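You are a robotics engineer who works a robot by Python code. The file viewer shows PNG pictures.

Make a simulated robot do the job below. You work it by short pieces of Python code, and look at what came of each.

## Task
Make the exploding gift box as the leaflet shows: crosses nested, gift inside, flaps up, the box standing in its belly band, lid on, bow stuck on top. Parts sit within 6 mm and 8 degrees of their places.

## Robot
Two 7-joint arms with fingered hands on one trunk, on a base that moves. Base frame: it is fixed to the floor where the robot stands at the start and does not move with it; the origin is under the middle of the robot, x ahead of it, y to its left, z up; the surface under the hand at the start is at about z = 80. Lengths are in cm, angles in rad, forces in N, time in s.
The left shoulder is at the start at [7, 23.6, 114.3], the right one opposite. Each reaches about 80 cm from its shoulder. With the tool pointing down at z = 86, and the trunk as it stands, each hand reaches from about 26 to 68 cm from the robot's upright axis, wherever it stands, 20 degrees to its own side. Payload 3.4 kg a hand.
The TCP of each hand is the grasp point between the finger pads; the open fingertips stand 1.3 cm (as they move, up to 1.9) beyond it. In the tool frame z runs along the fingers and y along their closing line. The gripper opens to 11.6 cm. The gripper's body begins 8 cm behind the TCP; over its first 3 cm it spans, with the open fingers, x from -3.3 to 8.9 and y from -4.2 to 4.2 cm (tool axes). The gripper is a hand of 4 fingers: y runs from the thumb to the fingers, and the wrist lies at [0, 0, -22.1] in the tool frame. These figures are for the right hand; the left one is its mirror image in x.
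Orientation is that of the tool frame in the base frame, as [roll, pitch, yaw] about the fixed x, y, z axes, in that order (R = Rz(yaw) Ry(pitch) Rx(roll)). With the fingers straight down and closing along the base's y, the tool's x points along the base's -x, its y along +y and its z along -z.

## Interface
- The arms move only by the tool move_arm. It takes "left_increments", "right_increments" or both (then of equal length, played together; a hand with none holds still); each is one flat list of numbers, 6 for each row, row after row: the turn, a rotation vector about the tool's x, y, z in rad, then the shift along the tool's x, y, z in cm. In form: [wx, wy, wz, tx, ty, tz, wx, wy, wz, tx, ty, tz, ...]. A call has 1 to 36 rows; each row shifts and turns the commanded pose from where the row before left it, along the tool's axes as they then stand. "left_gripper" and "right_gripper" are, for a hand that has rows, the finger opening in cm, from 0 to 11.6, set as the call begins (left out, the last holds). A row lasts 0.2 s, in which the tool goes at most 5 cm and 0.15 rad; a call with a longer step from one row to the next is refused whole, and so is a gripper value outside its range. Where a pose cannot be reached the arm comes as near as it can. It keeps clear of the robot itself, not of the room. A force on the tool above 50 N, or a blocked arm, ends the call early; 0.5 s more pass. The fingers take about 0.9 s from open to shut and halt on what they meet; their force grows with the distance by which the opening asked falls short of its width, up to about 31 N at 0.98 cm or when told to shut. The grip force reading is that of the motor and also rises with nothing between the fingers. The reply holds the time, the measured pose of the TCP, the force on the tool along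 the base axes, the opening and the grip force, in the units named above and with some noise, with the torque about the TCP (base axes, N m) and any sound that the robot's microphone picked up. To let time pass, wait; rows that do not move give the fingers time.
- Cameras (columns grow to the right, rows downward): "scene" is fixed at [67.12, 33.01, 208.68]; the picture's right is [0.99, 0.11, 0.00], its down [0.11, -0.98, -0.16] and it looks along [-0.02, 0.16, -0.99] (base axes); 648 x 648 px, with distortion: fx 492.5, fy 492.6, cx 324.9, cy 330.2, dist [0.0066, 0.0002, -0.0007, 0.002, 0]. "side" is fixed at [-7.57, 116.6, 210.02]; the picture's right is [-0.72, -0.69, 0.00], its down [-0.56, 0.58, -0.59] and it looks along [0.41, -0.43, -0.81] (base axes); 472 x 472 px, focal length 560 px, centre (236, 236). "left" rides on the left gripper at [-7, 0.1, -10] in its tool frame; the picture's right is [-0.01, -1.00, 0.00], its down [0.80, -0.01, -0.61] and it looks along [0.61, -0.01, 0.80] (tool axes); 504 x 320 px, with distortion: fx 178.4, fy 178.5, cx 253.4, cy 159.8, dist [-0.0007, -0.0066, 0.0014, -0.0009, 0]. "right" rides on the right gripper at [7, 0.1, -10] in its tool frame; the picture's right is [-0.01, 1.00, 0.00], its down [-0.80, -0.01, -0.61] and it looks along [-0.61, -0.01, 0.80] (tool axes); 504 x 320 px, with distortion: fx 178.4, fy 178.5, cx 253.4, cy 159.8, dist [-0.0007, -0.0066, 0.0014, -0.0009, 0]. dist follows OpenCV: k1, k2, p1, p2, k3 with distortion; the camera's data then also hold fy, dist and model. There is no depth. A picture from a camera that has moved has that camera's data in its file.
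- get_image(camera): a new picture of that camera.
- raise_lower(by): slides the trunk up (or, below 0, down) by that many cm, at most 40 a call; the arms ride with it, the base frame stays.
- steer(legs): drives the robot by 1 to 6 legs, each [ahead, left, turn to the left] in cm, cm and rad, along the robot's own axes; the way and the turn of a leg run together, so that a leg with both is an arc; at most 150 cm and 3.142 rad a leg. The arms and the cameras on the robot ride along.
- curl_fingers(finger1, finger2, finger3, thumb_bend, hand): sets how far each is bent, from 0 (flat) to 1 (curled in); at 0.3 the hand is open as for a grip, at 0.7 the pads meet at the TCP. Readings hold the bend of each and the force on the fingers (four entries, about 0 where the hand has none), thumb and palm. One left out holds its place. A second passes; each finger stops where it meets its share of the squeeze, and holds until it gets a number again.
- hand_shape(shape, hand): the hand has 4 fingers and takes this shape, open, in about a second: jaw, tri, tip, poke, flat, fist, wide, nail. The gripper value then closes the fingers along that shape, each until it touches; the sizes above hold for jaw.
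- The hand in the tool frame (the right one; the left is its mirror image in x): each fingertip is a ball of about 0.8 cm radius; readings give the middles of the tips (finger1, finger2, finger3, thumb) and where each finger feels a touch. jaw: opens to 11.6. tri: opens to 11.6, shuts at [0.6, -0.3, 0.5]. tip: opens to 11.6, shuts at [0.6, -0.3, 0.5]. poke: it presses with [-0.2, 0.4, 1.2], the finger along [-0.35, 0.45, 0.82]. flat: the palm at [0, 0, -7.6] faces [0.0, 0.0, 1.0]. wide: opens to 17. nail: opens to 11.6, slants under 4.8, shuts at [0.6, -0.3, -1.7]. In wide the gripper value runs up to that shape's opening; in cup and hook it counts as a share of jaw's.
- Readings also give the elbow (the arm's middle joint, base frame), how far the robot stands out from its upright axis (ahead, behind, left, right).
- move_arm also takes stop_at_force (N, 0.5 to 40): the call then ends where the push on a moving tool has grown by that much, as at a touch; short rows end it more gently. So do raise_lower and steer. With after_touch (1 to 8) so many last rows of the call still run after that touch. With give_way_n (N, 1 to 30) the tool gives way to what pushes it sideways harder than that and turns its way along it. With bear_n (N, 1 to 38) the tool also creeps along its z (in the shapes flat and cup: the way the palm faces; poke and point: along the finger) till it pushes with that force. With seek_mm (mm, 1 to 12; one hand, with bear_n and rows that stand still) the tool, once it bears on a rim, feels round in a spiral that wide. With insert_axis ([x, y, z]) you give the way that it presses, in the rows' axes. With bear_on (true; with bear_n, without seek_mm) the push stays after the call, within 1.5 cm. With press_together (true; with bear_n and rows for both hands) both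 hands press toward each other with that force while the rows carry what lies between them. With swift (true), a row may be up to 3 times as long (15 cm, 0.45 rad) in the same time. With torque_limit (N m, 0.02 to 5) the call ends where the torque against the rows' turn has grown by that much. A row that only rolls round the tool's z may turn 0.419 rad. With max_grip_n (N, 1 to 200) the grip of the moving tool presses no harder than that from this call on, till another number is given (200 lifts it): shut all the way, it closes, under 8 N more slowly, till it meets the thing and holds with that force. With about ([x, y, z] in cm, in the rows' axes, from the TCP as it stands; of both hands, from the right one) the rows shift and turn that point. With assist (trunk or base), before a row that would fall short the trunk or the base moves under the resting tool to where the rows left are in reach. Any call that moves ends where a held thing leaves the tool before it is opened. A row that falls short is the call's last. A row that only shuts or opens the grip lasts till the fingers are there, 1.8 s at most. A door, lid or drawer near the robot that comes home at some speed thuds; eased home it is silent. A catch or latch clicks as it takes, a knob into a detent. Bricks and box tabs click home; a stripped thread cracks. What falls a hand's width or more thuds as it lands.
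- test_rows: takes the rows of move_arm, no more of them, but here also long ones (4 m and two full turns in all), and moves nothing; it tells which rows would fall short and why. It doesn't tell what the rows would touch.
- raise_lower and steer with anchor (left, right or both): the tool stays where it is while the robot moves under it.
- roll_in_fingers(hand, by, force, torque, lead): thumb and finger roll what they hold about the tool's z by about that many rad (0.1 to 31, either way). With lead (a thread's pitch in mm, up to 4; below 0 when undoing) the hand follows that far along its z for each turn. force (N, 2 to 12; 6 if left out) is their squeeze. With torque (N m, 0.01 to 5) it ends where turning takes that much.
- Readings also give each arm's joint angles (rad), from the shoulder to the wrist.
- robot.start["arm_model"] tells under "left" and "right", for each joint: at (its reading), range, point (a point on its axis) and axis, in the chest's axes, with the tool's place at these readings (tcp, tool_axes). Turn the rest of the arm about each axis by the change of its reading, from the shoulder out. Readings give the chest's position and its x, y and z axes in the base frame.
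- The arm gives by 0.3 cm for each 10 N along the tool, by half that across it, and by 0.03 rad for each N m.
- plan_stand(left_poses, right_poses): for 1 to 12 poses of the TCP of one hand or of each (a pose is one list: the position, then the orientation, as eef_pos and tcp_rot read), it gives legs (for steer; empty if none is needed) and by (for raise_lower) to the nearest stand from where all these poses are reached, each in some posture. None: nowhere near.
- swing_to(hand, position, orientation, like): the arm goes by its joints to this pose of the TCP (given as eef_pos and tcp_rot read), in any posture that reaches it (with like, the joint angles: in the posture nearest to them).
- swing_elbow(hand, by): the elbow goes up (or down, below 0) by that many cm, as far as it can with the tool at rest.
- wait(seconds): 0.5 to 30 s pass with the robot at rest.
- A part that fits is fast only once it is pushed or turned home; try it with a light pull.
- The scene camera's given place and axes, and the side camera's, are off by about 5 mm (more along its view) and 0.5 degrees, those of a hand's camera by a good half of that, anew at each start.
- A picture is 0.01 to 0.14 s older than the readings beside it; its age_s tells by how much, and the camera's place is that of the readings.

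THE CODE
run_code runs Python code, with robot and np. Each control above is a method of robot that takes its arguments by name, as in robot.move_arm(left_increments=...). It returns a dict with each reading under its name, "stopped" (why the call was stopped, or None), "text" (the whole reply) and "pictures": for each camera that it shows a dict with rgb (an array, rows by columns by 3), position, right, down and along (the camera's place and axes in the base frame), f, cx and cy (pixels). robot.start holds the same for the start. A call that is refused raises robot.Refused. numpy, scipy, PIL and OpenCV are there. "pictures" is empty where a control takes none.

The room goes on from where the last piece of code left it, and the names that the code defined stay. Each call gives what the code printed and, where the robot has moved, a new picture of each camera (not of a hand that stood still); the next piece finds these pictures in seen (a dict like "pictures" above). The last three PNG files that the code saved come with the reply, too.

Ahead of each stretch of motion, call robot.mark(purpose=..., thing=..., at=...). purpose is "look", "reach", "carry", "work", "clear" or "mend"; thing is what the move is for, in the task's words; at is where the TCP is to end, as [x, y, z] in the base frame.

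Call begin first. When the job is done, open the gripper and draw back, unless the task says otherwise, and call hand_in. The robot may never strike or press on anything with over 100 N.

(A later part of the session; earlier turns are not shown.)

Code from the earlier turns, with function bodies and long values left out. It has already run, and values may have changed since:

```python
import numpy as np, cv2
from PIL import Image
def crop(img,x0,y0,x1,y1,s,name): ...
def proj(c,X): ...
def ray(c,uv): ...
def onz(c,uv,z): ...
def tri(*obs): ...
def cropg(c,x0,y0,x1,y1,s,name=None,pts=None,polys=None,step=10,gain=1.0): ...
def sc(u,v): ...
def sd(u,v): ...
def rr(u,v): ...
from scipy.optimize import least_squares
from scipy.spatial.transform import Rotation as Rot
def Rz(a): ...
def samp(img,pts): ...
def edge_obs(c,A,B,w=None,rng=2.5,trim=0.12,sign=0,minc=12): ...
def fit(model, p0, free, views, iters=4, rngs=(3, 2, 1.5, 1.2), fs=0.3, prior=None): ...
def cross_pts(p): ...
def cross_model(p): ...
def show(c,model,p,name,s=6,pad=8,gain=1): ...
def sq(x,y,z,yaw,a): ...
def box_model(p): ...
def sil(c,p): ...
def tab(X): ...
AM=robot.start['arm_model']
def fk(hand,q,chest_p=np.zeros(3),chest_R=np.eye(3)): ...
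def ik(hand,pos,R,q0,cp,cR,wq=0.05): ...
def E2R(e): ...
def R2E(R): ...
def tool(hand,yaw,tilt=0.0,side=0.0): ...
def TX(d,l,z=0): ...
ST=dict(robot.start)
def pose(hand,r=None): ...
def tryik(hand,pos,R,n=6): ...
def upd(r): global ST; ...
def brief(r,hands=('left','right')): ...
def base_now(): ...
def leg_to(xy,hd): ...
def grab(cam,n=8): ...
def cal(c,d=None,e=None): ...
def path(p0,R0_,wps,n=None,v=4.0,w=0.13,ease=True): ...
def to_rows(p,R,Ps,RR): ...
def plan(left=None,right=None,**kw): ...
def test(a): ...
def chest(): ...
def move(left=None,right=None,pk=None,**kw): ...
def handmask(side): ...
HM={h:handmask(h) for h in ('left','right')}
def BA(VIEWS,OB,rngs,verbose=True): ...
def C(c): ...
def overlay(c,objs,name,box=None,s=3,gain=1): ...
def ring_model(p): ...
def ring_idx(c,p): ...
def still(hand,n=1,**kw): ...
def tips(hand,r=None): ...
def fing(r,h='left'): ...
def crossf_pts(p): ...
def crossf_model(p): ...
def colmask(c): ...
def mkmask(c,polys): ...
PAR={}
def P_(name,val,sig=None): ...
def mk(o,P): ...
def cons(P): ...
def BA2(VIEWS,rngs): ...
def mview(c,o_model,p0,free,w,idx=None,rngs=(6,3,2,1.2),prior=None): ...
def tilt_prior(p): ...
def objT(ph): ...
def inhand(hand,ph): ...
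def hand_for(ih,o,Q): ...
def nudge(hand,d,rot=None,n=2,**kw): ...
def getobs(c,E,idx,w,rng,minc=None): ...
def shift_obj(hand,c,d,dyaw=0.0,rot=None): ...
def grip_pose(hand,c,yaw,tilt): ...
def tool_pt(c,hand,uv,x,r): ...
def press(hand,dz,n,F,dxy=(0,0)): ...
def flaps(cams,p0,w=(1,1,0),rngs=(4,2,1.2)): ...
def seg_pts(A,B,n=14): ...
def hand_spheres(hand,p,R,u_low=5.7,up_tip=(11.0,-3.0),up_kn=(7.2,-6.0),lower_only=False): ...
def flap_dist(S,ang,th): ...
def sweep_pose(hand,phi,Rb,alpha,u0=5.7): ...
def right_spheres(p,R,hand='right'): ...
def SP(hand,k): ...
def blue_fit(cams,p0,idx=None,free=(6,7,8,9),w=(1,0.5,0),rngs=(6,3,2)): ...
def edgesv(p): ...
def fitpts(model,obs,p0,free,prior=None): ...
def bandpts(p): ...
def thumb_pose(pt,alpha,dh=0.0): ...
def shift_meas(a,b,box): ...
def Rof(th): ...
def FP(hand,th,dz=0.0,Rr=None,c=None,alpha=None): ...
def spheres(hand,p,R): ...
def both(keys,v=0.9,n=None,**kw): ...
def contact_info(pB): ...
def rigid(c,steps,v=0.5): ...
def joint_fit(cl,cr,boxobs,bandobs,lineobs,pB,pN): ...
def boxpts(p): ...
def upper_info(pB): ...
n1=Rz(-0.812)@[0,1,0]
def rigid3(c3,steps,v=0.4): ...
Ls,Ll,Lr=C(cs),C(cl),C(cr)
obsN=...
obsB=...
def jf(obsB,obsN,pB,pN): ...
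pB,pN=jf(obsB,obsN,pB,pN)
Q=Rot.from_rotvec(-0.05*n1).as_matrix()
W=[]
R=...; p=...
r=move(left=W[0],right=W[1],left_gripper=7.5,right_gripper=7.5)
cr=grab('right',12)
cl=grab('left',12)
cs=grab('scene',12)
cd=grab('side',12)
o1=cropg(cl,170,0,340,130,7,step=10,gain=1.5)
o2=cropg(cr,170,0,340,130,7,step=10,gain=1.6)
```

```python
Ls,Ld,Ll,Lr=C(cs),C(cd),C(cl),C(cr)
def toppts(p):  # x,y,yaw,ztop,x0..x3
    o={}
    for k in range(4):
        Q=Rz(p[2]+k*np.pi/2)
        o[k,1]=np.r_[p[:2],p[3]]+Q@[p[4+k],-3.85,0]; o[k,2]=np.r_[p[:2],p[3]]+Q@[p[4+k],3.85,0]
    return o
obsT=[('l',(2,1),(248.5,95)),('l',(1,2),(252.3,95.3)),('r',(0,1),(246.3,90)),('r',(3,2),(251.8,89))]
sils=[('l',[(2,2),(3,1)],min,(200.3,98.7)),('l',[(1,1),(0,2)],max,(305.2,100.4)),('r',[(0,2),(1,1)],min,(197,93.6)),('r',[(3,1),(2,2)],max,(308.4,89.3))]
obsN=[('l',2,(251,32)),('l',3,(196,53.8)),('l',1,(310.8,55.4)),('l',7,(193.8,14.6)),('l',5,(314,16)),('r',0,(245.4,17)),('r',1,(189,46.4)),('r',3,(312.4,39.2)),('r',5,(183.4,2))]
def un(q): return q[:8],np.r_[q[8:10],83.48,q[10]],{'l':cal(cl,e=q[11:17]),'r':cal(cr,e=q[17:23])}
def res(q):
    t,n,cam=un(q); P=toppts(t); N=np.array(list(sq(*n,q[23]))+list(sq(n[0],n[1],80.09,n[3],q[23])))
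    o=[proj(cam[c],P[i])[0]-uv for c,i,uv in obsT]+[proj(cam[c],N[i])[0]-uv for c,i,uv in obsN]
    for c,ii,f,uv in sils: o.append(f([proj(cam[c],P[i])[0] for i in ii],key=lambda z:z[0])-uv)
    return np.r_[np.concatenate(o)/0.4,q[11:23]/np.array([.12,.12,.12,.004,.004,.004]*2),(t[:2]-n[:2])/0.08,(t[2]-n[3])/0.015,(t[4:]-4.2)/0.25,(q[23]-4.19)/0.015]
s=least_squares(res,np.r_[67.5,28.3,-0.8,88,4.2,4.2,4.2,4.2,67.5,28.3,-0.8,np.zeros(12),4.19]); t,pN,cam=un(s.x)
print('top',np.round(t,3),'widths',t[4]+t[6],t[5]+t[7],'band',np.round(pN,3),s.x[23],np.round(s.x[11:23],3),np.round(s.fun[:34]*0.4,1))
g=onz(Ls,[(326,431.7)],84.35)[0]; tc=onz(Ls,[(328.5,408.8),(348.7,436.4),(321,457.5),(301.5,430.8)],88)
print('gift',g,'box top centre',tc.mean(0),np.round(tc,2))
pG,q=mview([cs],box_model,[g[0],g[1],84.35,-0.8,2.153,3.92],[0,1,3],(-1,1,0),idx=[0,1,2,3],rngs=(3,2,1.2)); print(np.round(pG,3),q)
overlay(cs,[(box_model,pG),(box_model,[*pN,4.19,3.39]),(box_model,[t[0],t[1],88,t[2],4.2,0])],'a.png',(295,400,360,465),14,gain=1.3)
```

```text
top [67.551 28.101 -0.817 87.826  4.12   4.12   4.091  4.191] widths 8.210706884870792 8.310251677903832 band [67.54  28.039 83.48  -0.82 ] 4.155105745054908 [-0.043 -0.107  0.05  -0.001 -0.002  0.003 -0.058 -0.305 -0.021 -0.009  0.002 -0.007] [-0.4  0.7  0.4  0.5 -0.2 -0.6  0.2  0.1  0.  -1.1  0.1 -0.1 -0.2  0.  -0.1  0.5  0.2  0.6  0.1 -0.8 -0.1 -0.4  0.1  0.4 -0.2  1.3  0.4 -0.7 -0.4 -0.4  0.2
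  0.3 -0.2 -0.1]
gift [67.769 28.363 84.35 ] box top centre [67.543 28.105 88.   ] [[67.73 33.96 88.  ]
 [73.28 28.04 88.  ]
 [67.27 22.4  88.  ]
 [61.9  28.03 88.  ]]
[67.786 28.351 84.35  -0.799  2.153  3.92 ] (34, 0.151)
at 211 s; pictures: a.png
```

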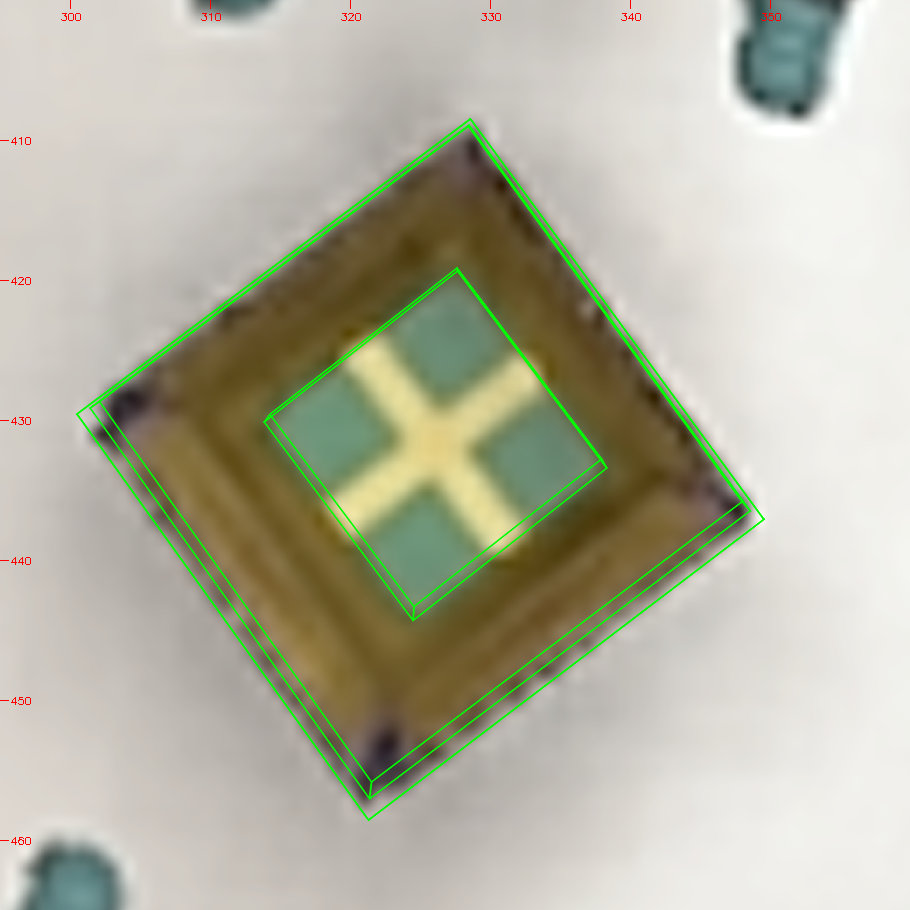

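```python
print(ST['robot x, y, heading'],ST['chest position'],ST['stands out'])
BX=np.array([67.55,28.1]); BYW=-0.817
LID=PAR['lid'][0]
def chest_at(xy,hd,z=114.2):
    cp,cR=chest(); x,y,h0=ST['robot x, y, heading']; Q=Rz(hd-h0)
    c=np.r_[xy,0]+Q@(cp-np.array([x,y,0])); c[2]=z; return c,Q@cR
def vblock(v,z,tilt,hd,roll):
    R=tool('right',hd,tilt)@Rz(roll); return np.r_[BX,z]-Rz(hd)@[v,0,0]-R@[0,0,0.5],R
ql=np.array([1.4,-0.05,-1.45,1.05,-1.75,1.6,1.0]); qr=np.array(ST['right_joint angles'])
for hd in (-0.5,-0.62,-0.72):
  for l in (20,26,32):
    xy=TX(-27.5,l,0)[:2]; cp,cR=chest_at(xy,hd,110)
    out=[]
    for p,R in ((np.r_[LID[:2],81.7],tool('left',-0.989)),(np.r_[LID[:2],81.7],tool('left',0.582)),(np.r_[BX,90],tool('left',BYW)),(np.r_[BX,90],tool('left',BYW+np.pi/2)),(np.array([54.15,8.2,82]),tool('left',-1.0))):
        out.append(round(ik('left',p,R,ql,cp,cR,wq=0.01)[1],2))
    for roll in (np.pi/2,-np.pi/2):
        p,R=vblock(4.85,84.8,1.2,BYW+np.pi/4,roll); q,e=ik('right',p,R,qr,cp,cR,wq=0.01); out.append(round(e,2))
    print(hd,l,np.round(xy,1),out)
```

```text
[16.93, 30.14, 0.124] [17.34, 29.93, 114.16] [60.4, 26.3, 42.1, 54.7]
-0.5 20 [16.5 16.6] [np.float64(0.0), np.float64(0.0), np.float64(0.0), np.float64(8.43), np.float64(0.0), np.float64(3.3), np.float64(3.3)]
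-0.5 26 [15.8 22.5] [np.float64(0.0), np.float64(0.0), np.float64(0.0), np.float64(9.84), np.float64(0.0), np.float64(0.0), np.float64(0.0)]
-0.5 32 [15.1 28.5] [np.float64(0.0), np.float64(0.0), np.float64(0.0), np.float64(10.97), np.float64(0.0), np.float64(0.0), np.float64(0.0)]
-0.62 20 [16.5 16.6] [np.float64(0.0), np.float64(0.0), np.float64(0.0), np.float64(0.69), np.float64(0.0), np.float64(4.96), np.float64(4.95)]
-0.62 26 [15.8 22.5] [np.float64(0.0), np.float64(0.0), np.float64(0.0), np.float64(9.84), np.float64(0.0), np.float64(1.08), np.float64(1.08)]
-0.62 32 [15.1 28.5] [np.float64(0.0), np.float64(0.0), np.float64(0.0), np.float64(11.45), np.float64(0.0), np.float64(0.0), np.float64(0.0)]
-0.72 20 [16.5 16.6] [np.float64(0.0), np.float64(0.0), np.float64(0.0), np.float64(0.46), np.float64(0.0), np.float64(6.14), np.float64(6.14)]
-0.72 26 [15.8 22.5] [np.float64(0.0), np.float64(0.0), np.float64(0.0), np.float64(2.23), np.float64(0.0), np.float64(2.57), np.float64(2.57)]
-0.72 32 [15.1 28.5] [np.float64(0.0), np.float64(0.0), np.float64(0.0), np.float64(11.47), np.float64(0.0), np.float64(0.0), np.float64(0.0)]
at 211 s; pictures: none, as the robot has not moved
```

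```python
def wrist_dist(hand,p,R,cp,cR):
    q=np.zeros(7); sh=fk(hand,np.array(AM[hand]['at']),cp,cR)[2][1]; return np.linalg.norm(p+R@[0,0,-22.1]-sh)
for hd in (-0.3,-0.38,-0.45,-0.52):
  for l in (26,29):
    xy=TX(-27.5,l,0)[:2]; cp,cR=chest_at(xy,hd,110); out=[]
    for p,R in ((np.r_[LID[:2],81.7],tool('left',-0.989)),(np.r_[BX,90],tool('left',BYW)),(np.array([54.15,8.2,82]),tool('left',-1.0))):
        q,e=ik('left',p,R,ql,cp,cR,wq=0.01); out.append((round(float(e),2),round(float(q[3]),2)))
    p,R=vblock(4.85,84.8,1.2,BYW+np.pi/4,np.pi/2); q,e=ik('right',p,R,qr,cp,cR,wq=0.01); out.append((round(float(e),2),np.round(q,2)))
    p,R=vblock(4.85,84.8,1.2,BYW+3*np.pi/4,np.pi/2); q,e=ik('right',p,R,qr,cp,cR,wq=0.01); out.append((round(float(e),2),np.round(q,2)))
    for p,R in ((np.r_[BX,90],tool('right',0.3)),(np.array([54.15,8.2,82]),tool('right',0.56))):
        q,e=ik('right',p,R,qr,cp,cR,wq=0.01); out.append((round(float(e),2),round(float(q[3]),2)))
    print(hd,l,np.round(xy,1),out)
print(np.round(AM['left']['range'],2).tolist()); print(np.round(AM['right']['range'],2).tolist())
```

```text
-0.3 26 [15.8 22.5] [(0.55, 0.2), (0.0, 1.78), (0.0, 1.69), (0.0, array([-0.04, -0.38, -1.06,  1.6 , -1.06, -1.01,  0.84])), (0.0, array([ 1.21,  0.11, -1.54,  0.92, -0.59,  0.97,  1.56])), (4.38, 0.81), (0.0, 1.79)]
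-0.3 29 [15.4 25.5] [(0.73, 0.2), (0.0, 1.71), (0.0, 1.55), (0.0, array([-0.09, -0.35, -0.99,  1.7 , -1.03, -0.95,  0.75])), (0.0, array([ 1.21,  0.16, -1.51,  0.91, -0.6 ,  1.03,  1.53])), (2.93, 0.74), (0.0, 1.81)]
-0.38 26 [15.8 22.5] [(0.0, 0.52), (0.0, 1.87), (0.0, 1.78), (0.0, array([ 0.05, -0.38, -1.15,  1.54, -0.98, -1.05,  0.88])), (0.0, array([ 1.2 , -0.07, -1.49,  0.71, -0.64,  1.08,  1.52])), (6.52, 0.9), (0.0, 1.7)]
-0.38 29 [15.4 25.5] [(0.0, 0.49), (0.0, 1.8), (0.0, 1.65), (0.0, array([-0.08, -0.38, -1.03,  1.63, -1.01, -0.93,  0.73])), (0.0, array([ 1.2 , -0.04, -1.47,  0.68, -0.64,  1.14,  1.5 ])), (5.05, 0.83), (0.0, 1.71)]
-0.45 26 [15.8 22.5] [(0.0, 0.71), (0.0, 1.94), (0.0, 1.86), (0.0, array([ 0.15, -0.38, -1.24,  1.48, -0.89, -1.09,  0.94])), (0.0, array([ 1.19, -0.32, -1.4 ,  0.37, -0.72,  1.23,  1.45])), (8.4, 0.97), (0.0, 1.61)]
-0.45 29 [15.4 25.5] [(0.0, 0.7), (0.0, 1.88), (0.0, 1.73), (0.0, array([-0.02, -0.38, -1.1 ,  1.58, -0.95, -0.95,  0.76])), (0.0, array([ 1.21, -0.33, -1.35,  0.24, -0.75,  1.33,  1.39])), (6.93, 0.91), (0.0, 1.63)]
-0.52 26 [15.8 22.5] [(0.0, 0.84), (0.0, 2.01), (0.0, 1.93), (0.0, array([ 0.33, -0.38, -1.39,  1.43, -0.74, -1.16,  1.05])), (1.28, array([ 1.22, -0.38, -1.57,  0.35, -0.55,  1.21,  1.42])), (10.28, 1.03), (0.0, 1.53)]
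-0.52 29 [15.4 25.5] [(0.0, 0.84), (0.0, 1.95), (0.0, 1.81), (0.0, array([ 0.07, -0.38, -1.18,  1.53, -0.88, -0.97,  0.81])), (1.34, array([ 1.24, -0.38, -1.57,  0.26, -0.53,  1.29,  1.38])), (8.81, 0.98), (0.0, 1.54)]
[[-1.15, 2.97], [-0.4, 2.57], [-2.57, 2.57], [0.03, 2.51], [-2.86, 2.86], [-2.01, 2.01], [-3.0, 3.0]]
[[-1.15, 2.97], [-0.4, 2.57], [-2.57, 2.57], [0.03, 2.51], [-2.86, 2.86], [-2.01, 2.01], [-3.0, 3.0]]
at 211 s; pictures: none, as the robot has not moved
```

```python
leg=leg_to(TX(-27.5,28.5,0)[:2],-0.41); print(leg)
robot.mark(purpose='reach',thing='lid',at=[87.64,46.7,81.7])
r=upd(robot.steer(legs=[leg],anchor='both')); brief(r); print(r['robot x, y, heading'],r['chest position'],r['left_elbow'],r['right_elbow'])
RL=tool('left',-0.989); pl=np.r_[LID[:2],81.7]
p,R=pose('left')
W=[(np.array([74,41,94.]),tool('left',-1.4,0.8)),(np.array([84,45.5,92]),tool('left',-1.08,0.2)),(pl+[0,0,6],RL,2.5),(pl,RL,1.5)]
test(plan(left=W))
```

```text
[-1.148262579329313, -5.212542190405988, -0.5320976620377711]
t 216.3 stopped None
left [68.29, 36.99, 91.63] [3.122, -1.204, -1.614] F [0.2, -0.4, 0.1] w 7.53 gf 0.2 q [0.061, 1.587, -0.527, 1.66, -0.195, 1.03, -0.332]
right [67.27, 19.83, 91.96] [3.023, 1.242, -1.748] F [-0.4, 0.0, 0.3] w 7.48 gf 0.0 q [1.147, 0.005, -1.239, 0.742, -0.829, 1.222, 0.042]
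[15.08, 25.27, -0.406] [15.4, 25.06, 114.25] [43.96, 68.33, 113.37] [36.54, -7.01, 104.05]
17 rows: every row is in reach
left fingertips at the last pose, as now bent (base frame): [[82.7, 45.8, 81.2], [84.8, 42.6, 81.2], [92.3, 47.6, 81.2], [90.3, 50.8, 81.3]]
at 216 s; pictures: scene, side
```

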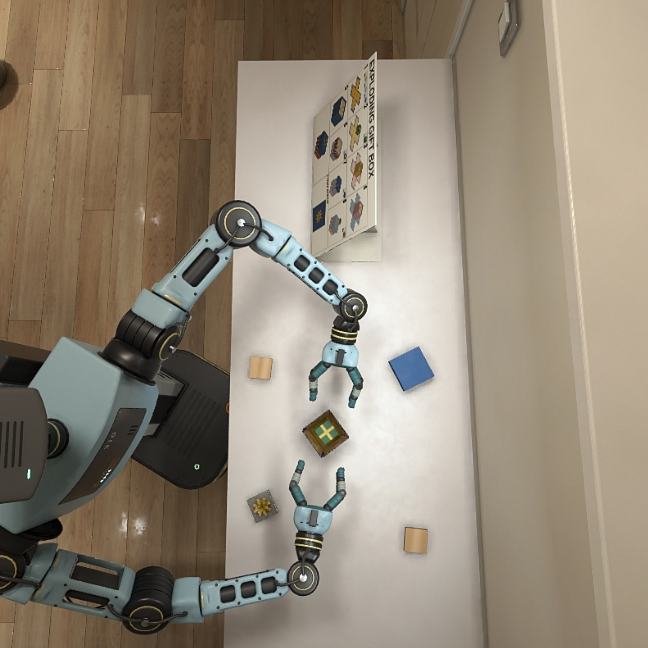

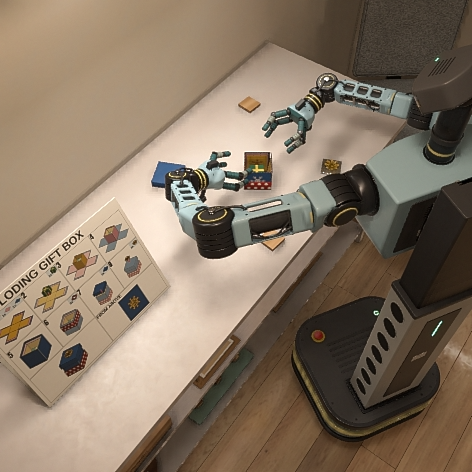

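```python
pl=np.r_[LID[:2],82.0]
W=[(np.array([74,41,93.5]),tool('left',-1.4,0.8)),(np.array([84,45.5,91]),tool('left',-1.08,0.2)),(pl+[0,0,3.5],RL,2.5)]
r=move(left=W,left_gripper=10.0,max_grip_n=5); fing(r,'left')
cl=grab('left',10); cs=grab('scene',4)
mk=[np.array(x) for x in HM] if isinstance(HM,list) else None
overlay(cl,[(box_model,LID)],'a.png',(100,0,400,240),4,gain=1.4)
print(LID)
```

```text
t 220.6 stopped None
left [87.62, 46.68, 85.42] [3.141, -0.005, -0.989] F [0.2, -0.2, -0.6] w 10.04 gf 0.0 q [1.192, 0.705, -0.791, 0.62, -2.159, 1.618, 0.775]
   [0.0, 0.1, 0.0, 0.0, 0.0, 0.1] [[-1.88, 5.78, 0.56], [1.86, 5.81, 0.54], [1.94, -5.86, 0.53], [-1.88, -5.8, 0.49]] None [0.35, 0.36, 0.36, 0.36]
[87.64  46.702 82.311  0.582  4.28   2.218]
at 221 s; pictures: scene, left, side, a.png
```

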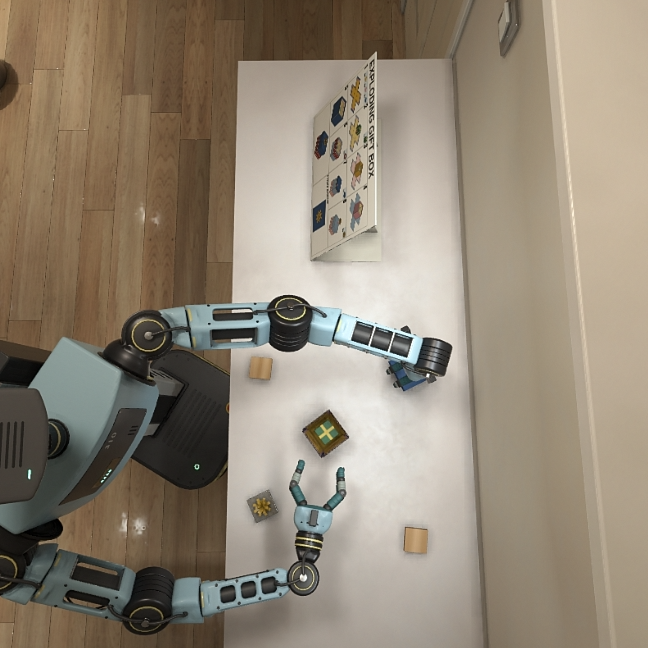

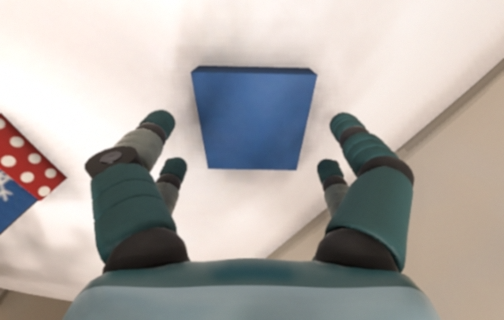

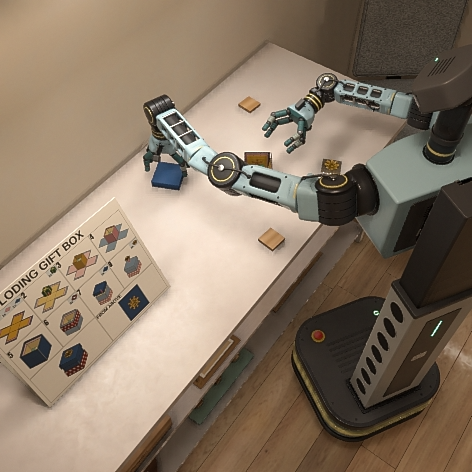

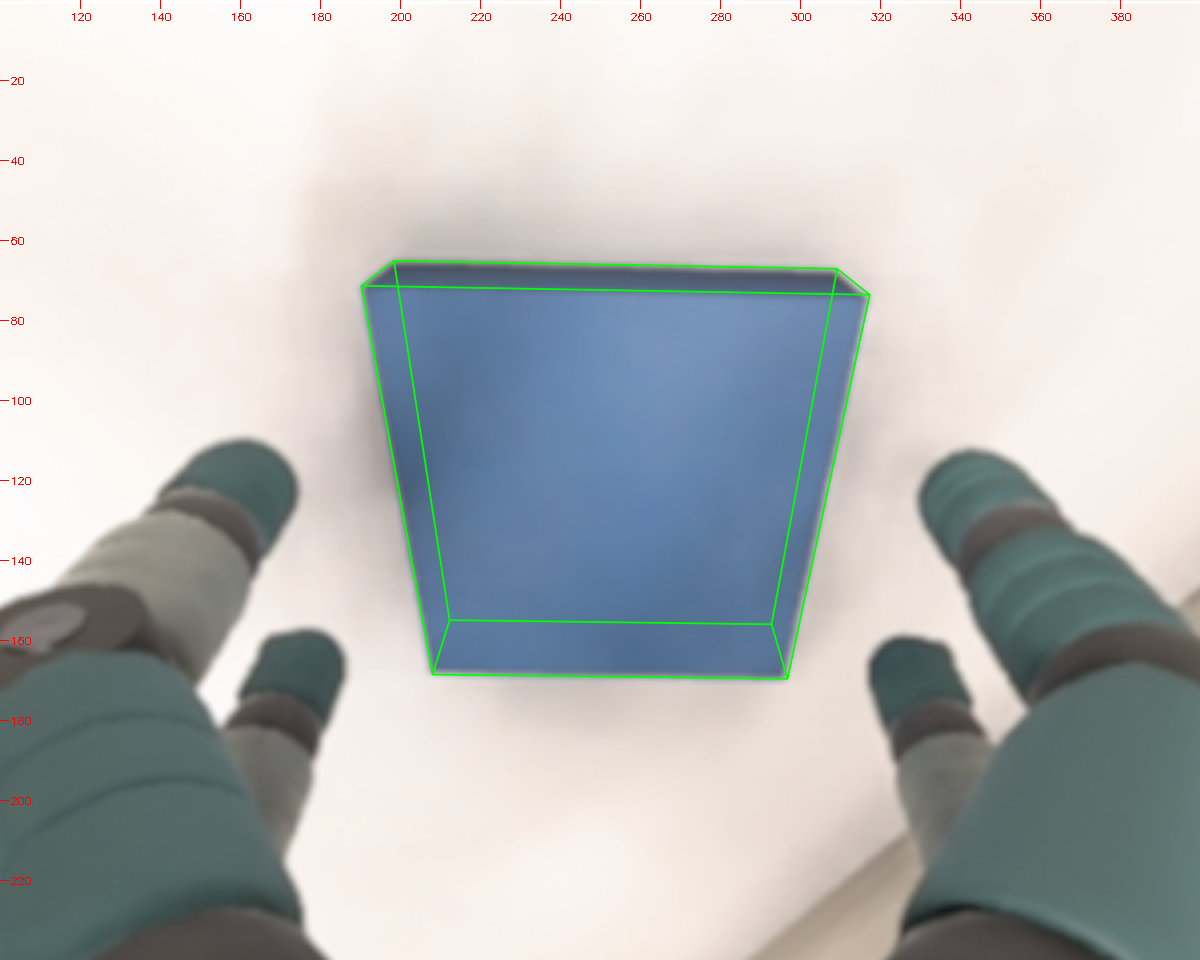

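```python
pl_,q=mview([cl],box_model,[87.64,46.7,82.31,-0.989,4.26,2.22],[0,1,3,4],(1,0,-1),idx=lambda c,p:sil(C(c),p)[0],rngs=(3,2,1.2)); print(np.round(pl_,3),q)
r=move(left=[(np.r_[pl_[:2],82.0],RL,1.3)])
r=still('left',4,left_gripper=8.25); fing(r,'left')
if min(r['left_finger forces'][i] for i in (0,1,2,4))<1.5: r=still('left',2); fing(r,'left')
cl=grab('left',8); overlay(cl,[(box_model,pl_)],'a.png',(100,0,400,240),4,gain=1.4)
```

```text
[87.624 46.662 82.31  -0.992  4.245  2.22 ] (119, 0.082)
t 221.8 stopped None
left [87.59, 46.67, 82.05] [3.141, 0.006, -0.989] F [1.4, 0.4, -0.4] w 10.04 gf 0.0 q [1.166, 0.663, -0.806, 0.538, -2.164, 1.539, 0.75]
t 224.0 stopped None
left [87.59, 46.65, 82.07] [3.141, 0.006, -0.989] F [-0.5, 0.2, 0.5] w 8.41 gf 2.8 q [1.166, 0.663, -0.806, 0.539, -2.164, 1.541, 0.752]
   [1.2, 1.5, 0.5, 0.0, 2.3, 0.1] [[-1.81, 4.99, 0.52], [1.93, 5.04, 0.5], [1.9, -5.12, 0.52], [-1.93, -4.85, 0.53]] [[-1.91, 4.31, 0.37], [1.78, 4.29, 0.41], [1.96, -4.33, 0.33], [-1.9, -4.23, 0.45]] [0.41, 0.41, 0.41, 0.42]
t 225.0 stopped None
left [87.59, 46.66, 82.06] [3.141, 0.006, -0.989] F [0.0, 0.0, 0.1] w 8.13 gf 1.2 q [1.166, 0.663, -0.806, 0.539, -2.164, 1.541, 0.752]
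   [2.0, 2.1, 1.1, 0.0, 3.0, 0.0] [[-1.81, 4.99, 0.52], [1.87, 4.86, 0.4], [1.88, -5.01, 0.46], [-1.89, -4.94, 0.41]] [[-1.89, 4.32, 0.36], [1.76, 4.27, 0.47], [1.92, -4.31, 0.41], [-1.92, -4.32, 0.37]] [0.41, 0.42, 0.41, 0.42]
at 225 s; pictures: scene, left, side, a.png
```

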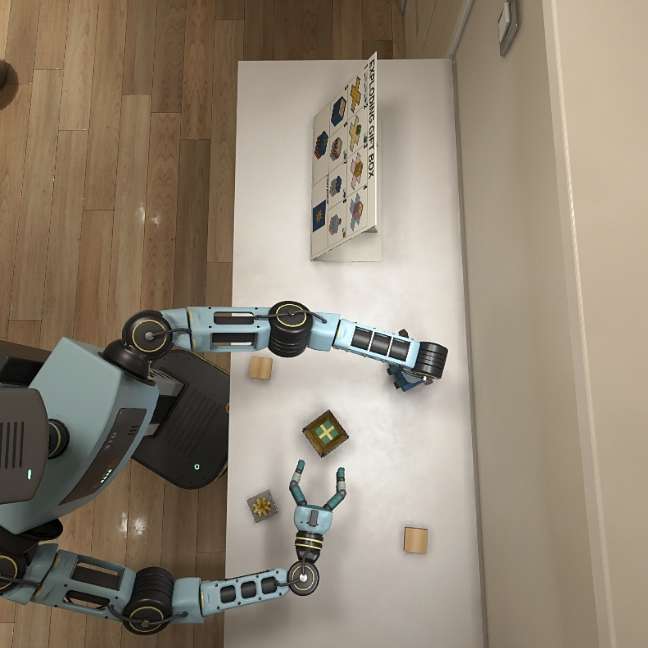

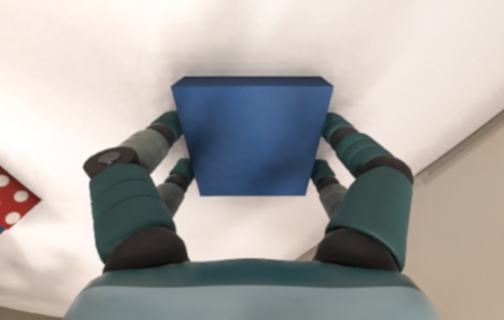

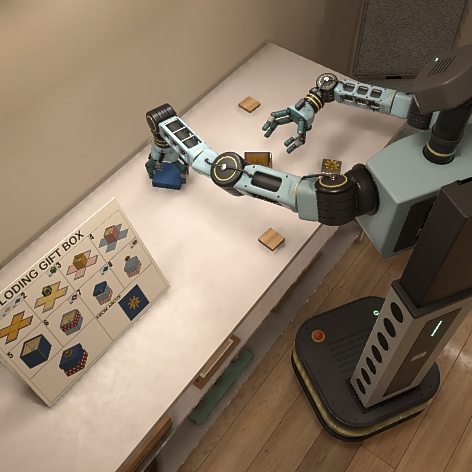

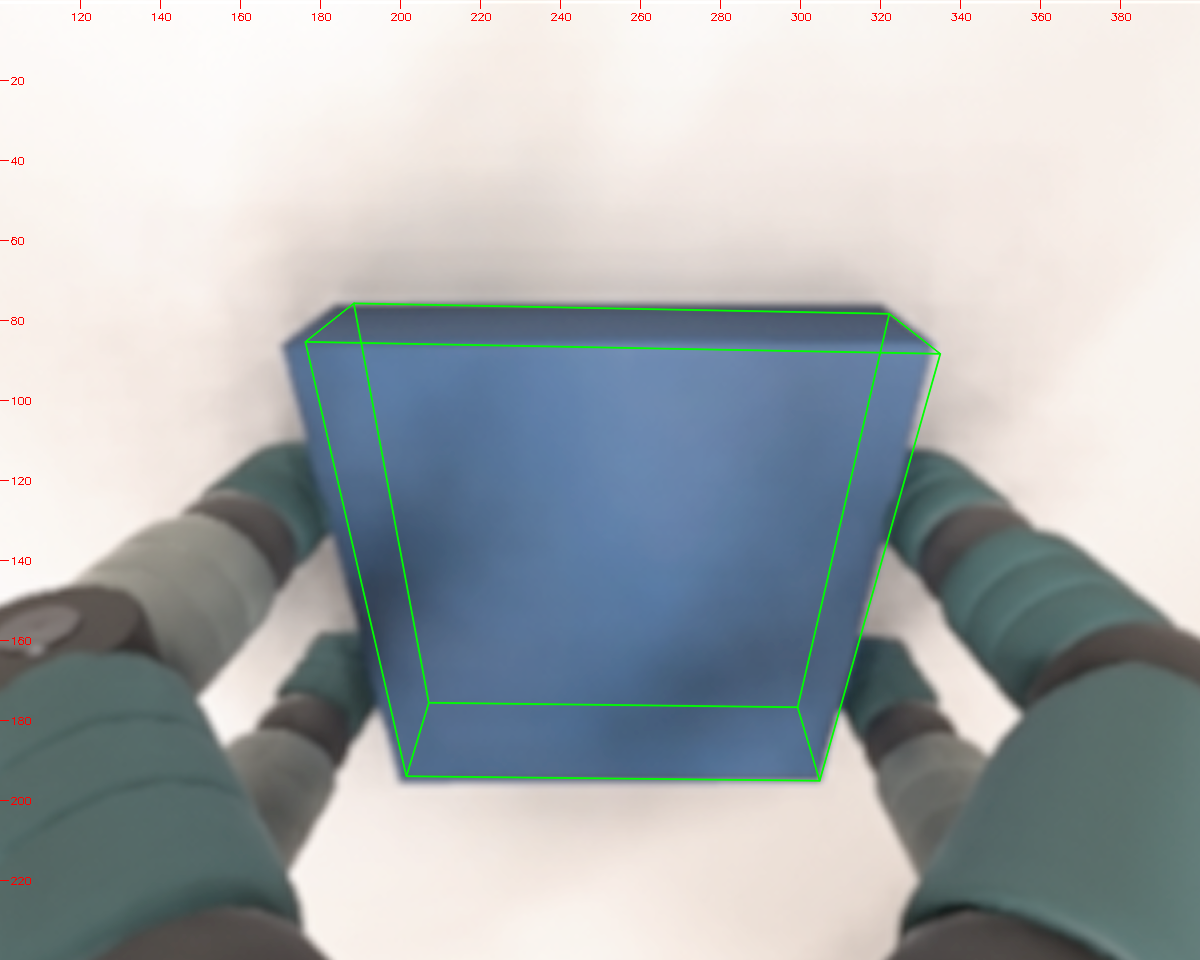

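```python
n0=Rz(BYW)@[1,0,0]; n1=Rz(BYW)@[0,1,0]; dg=(n1-n0)/np.sqrt(2); lat=(n0+n1)/np.sqrt(2)   # dg: toward corner 2
hdP=np.arctan2(dg[1],dg[0]); print(dg,hdP)
def pusher(v,z=85.1,tilt=np.radians(56),dh=0.0,w=0.0):
    R=tool('right',hdP+dh,tilt); return np.r_[BX,z]-v*dg+w*lat-R@[-1.9,0,0.5],R
PS=pusher(7.2)
print(PS[0]); 
p,R=pose('right')
WR=[(PS[0]+[0,-1.0,3.0],tool('right',hdP,1.08)),PS+(1.5,)]
p,R=pose('left'); RB=tool('left',BYW)
WL=[(p+[-0.5,-0.3,5],R,2.5),(np.array([81,40,92.]),tool('left',-0.93)),(np.r_[BX,92.3]+[2,2,0],RB),(np.r_[BX,91.3]+0.45*dg,RB,1.5)]
test(plan(WL,WR)); cp,cR=chest(); print(ik('right',*pusher(5.5),np.array(ST['right_joint angles']),cp,cR,wq=0.01))
```

```text
[0.032 1.    0.   ] 1.5391944901923449
[67.276 19.427 83.804]
12 rows: every row is in reach
left fingertips at the last pose, as now bent (base frame): [[62.6, 26.5, 90.8], [65.3, 23.8, 90.9], [72.5, 30.6, 90.8], [69.8, 33.3, 90.9]]
right fingertips at the last pose, as now bent (base frame): [[62.5, 18.8, 82.0], [62.7, 20.9, 85.1], [71.7, 20.6, 85.2], [71.7, 18.5, 82.1]]
(array([ 1.171, -0.192, -1.379,  0.449, -0.964,  1.212, -0.052]), np.float64(1.4359439935285161e-05))
at 225 s; pictures: scene, side
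```

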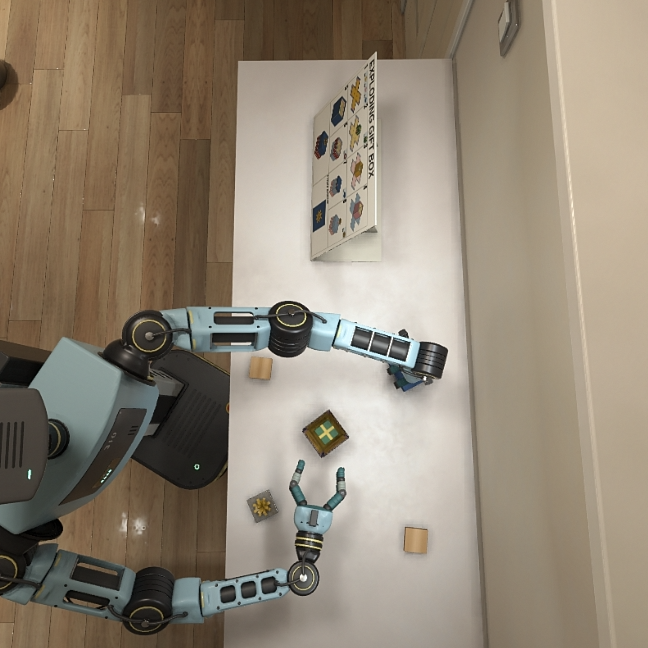

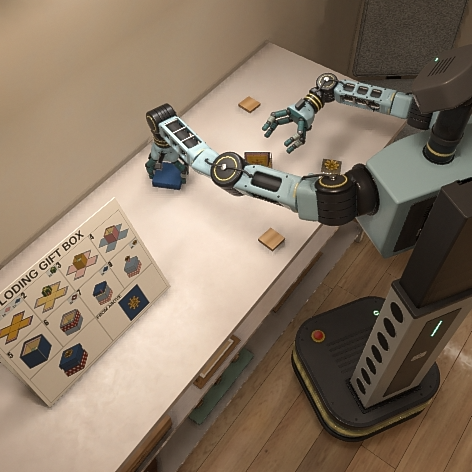

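```python
robot.mark(purpose='carry',thing='lid',at=[float(x) for x in WL[-1][0]])
r=move(left=WL,right=WR,right_gripper=0.3); fing(r,'left'); fing(r,'right')
cl=grab('left',10); cr=grab('right',10)
cropg(cl,100,30,400,250,4,'a.png',gain=1.4); cropg(cr,140,80,370,290,6,'b.png',gain=1.7)
```

```text
t 228.9 stopped None
left [67.56, 28.58, 91.37] [-3.139, 0.0, -0.813] F [0.0, 0.2, 0.2] w 8.4 gf 3.5 q [1.114, 0.92, -1.028, 1.852, -1.796, 1.803, 1.997]
right [67.2, 19.33, 83.82] [3.138, 0.982, -1.604] F [0.4, -0.4, 0.2] w 0.43 gf 0.0 q [1.162, -0.096, -1.375, 0.574, -0.972, 1.204, -0.023]
   [0.8, 0.8, 0.0, 0.0, 1.6, 0.1] [[-1.88, 5.04, 0.37], [1.91, 5.05, 0.44], [1.9, -5.07, 0.45], [-1.78, -4.88, 0.43]] [[-1.9, 4.32, 0.39], [1.82, 4.32, 0.37], None, [-1.82, -4.3, 0.44]] [0.41, 0.41, 0.4, 0.41]
   [0.0, 0.0, 0.0, 0.0, 0.0, 0.1] [[1.86, 0.88, 0.49], [-1.86, 0.81, 0.51], [-1.86, -1.03, 0.38], [1.83, -1.03, 0.36]] None [0.69, 0.69, 0.69, 0.68]
at 229 s; pictures: scene, right, left, side, a.png, b.png
```

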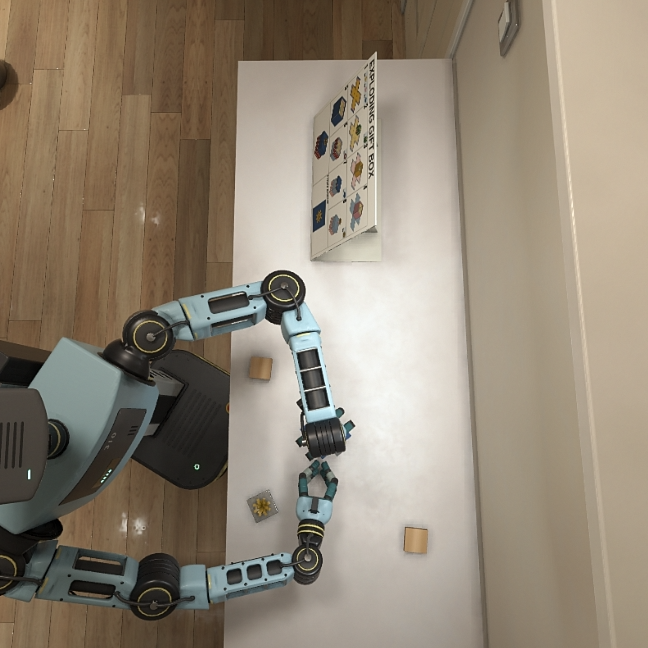

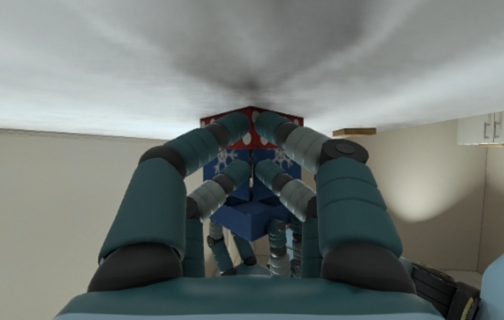

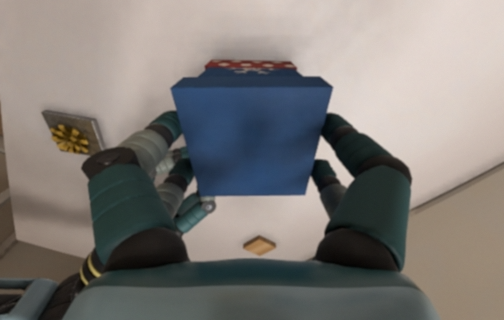

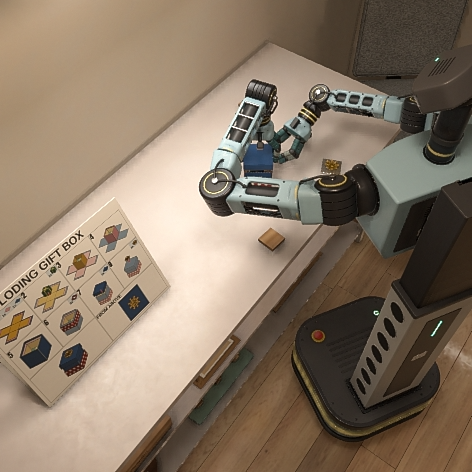

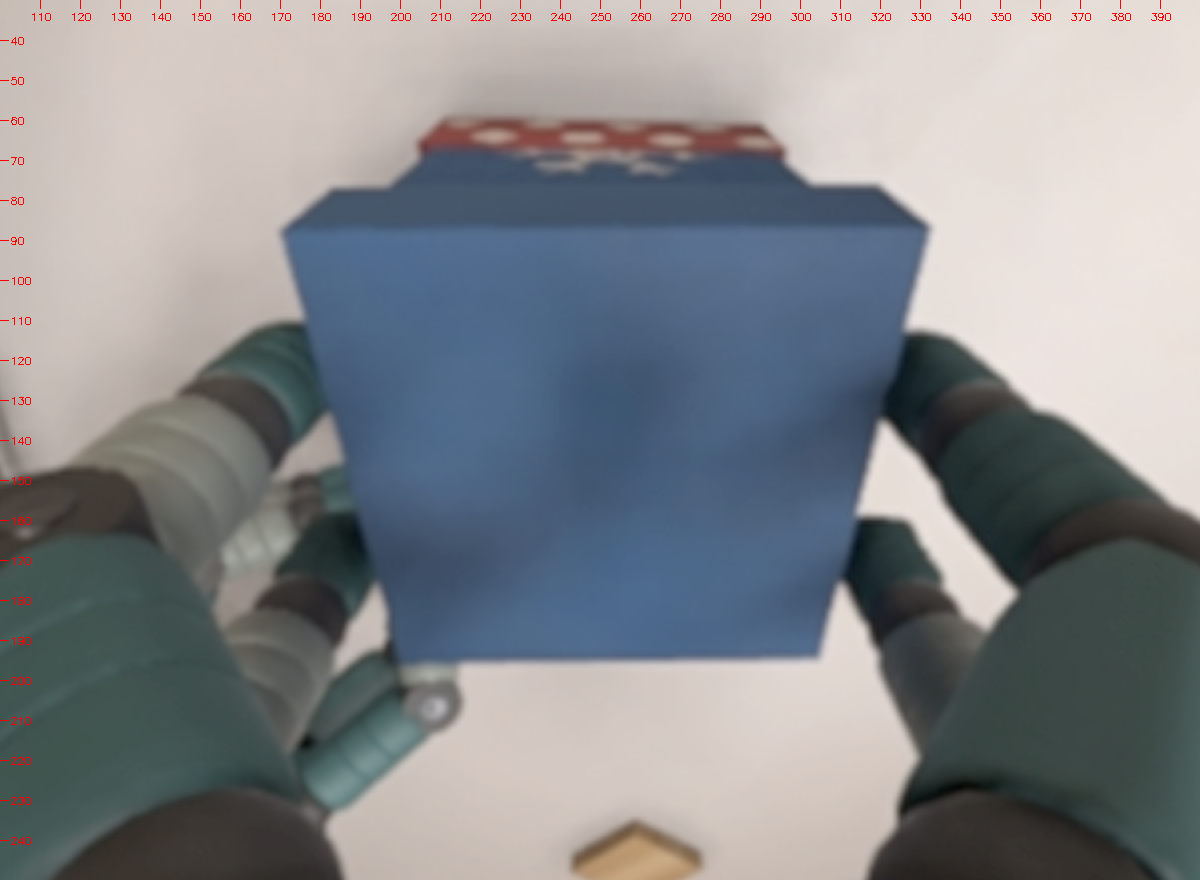

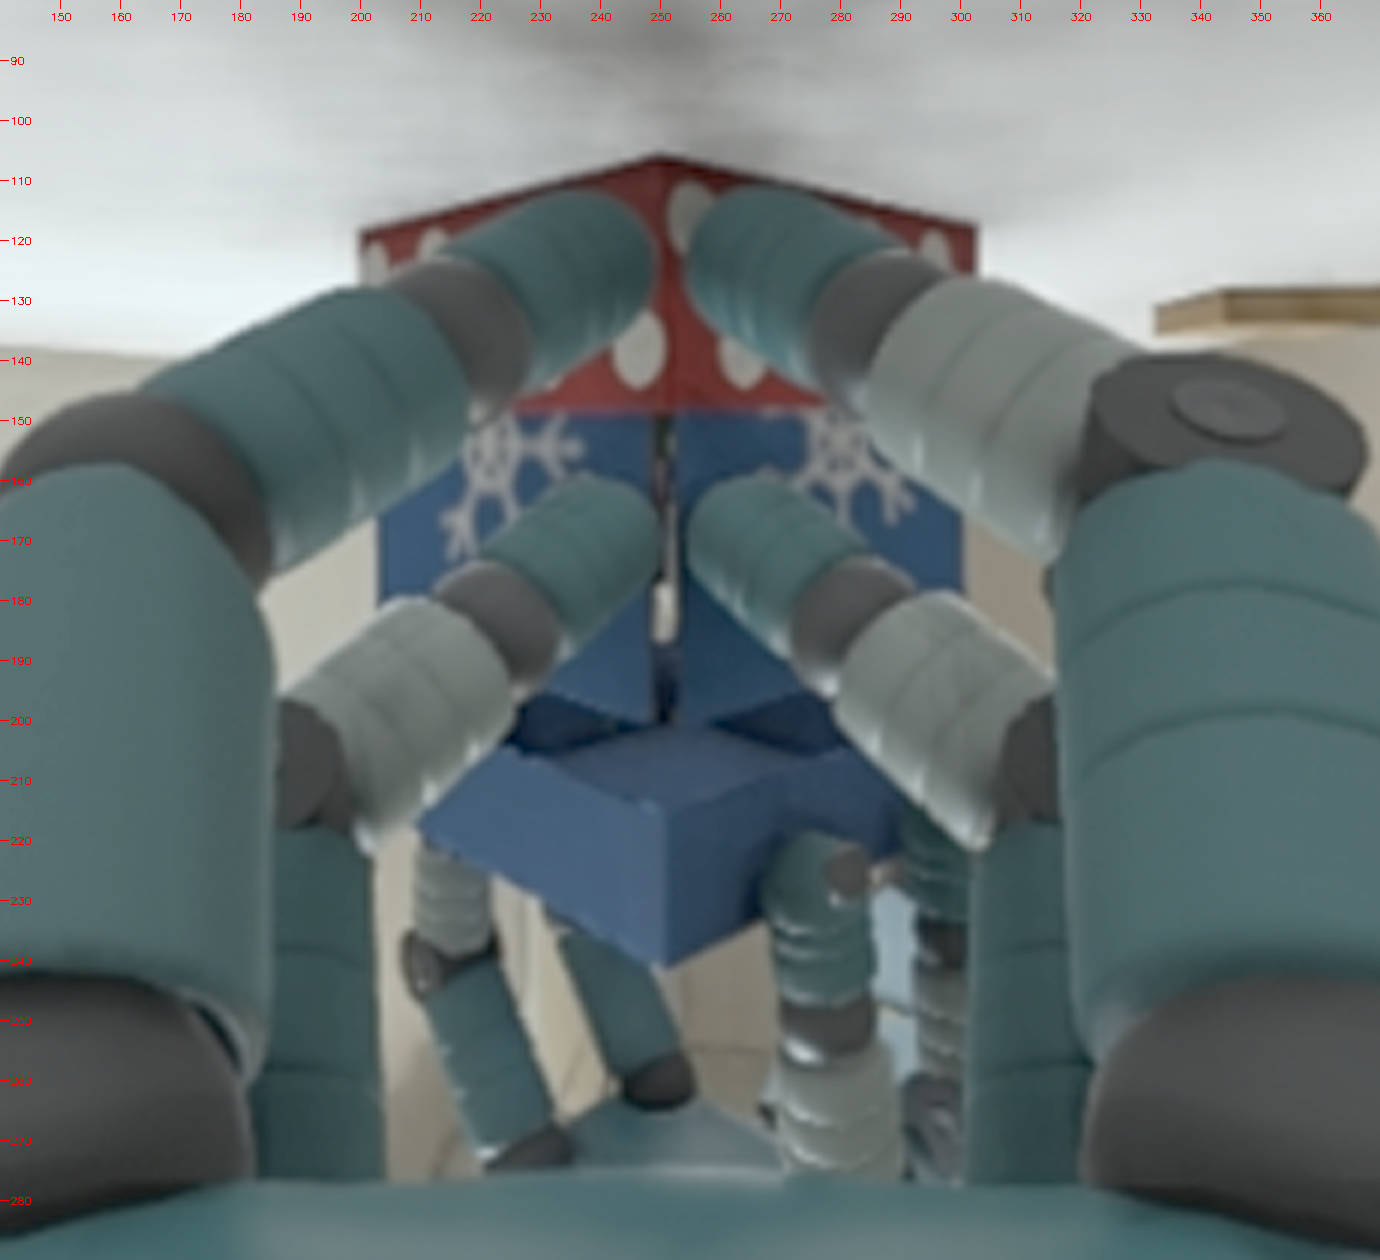

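```python
r=still('left',3,left_gripper=7.9,max_grip_n=6); fing(r,'left')
cl=grab('left',12); cr=grab('right',12)
cropg(cl,160,50,345,205,7,'a.png',gain=1.4); cropg(cr,190,95,315,250,8,'b.png',gain=1.9)
```

```text
t 229.6 stopped None
left [67.56, 28.59, 91.37] [-3.139, 0.0, -0.813] F [0.2, -0.2, -0.8] w 8.19 gf 5.8 q [1.114, 0.92, -1.028, 1.852, -1.796, 1.803, 1.998]
   [4.9, 4.9, 3.7, 0.0, 6.1, 0.0] [[-1.94, 5.01, 0.56], [1.85, 4.87, 0.49], [1.88, -4.88, 0.51], [-1.82, -4.82, 0.43]] [[-1.93, 4.36, 0.38], [1.79, 4.3, 0.38], [1.93, -4.22, 0.53], [-1.81, -4.27, 0.39]] [0.41, 0.42, 0.42, 0.42]
at 230 s; pictures: scene, side, a.png, b.png
```

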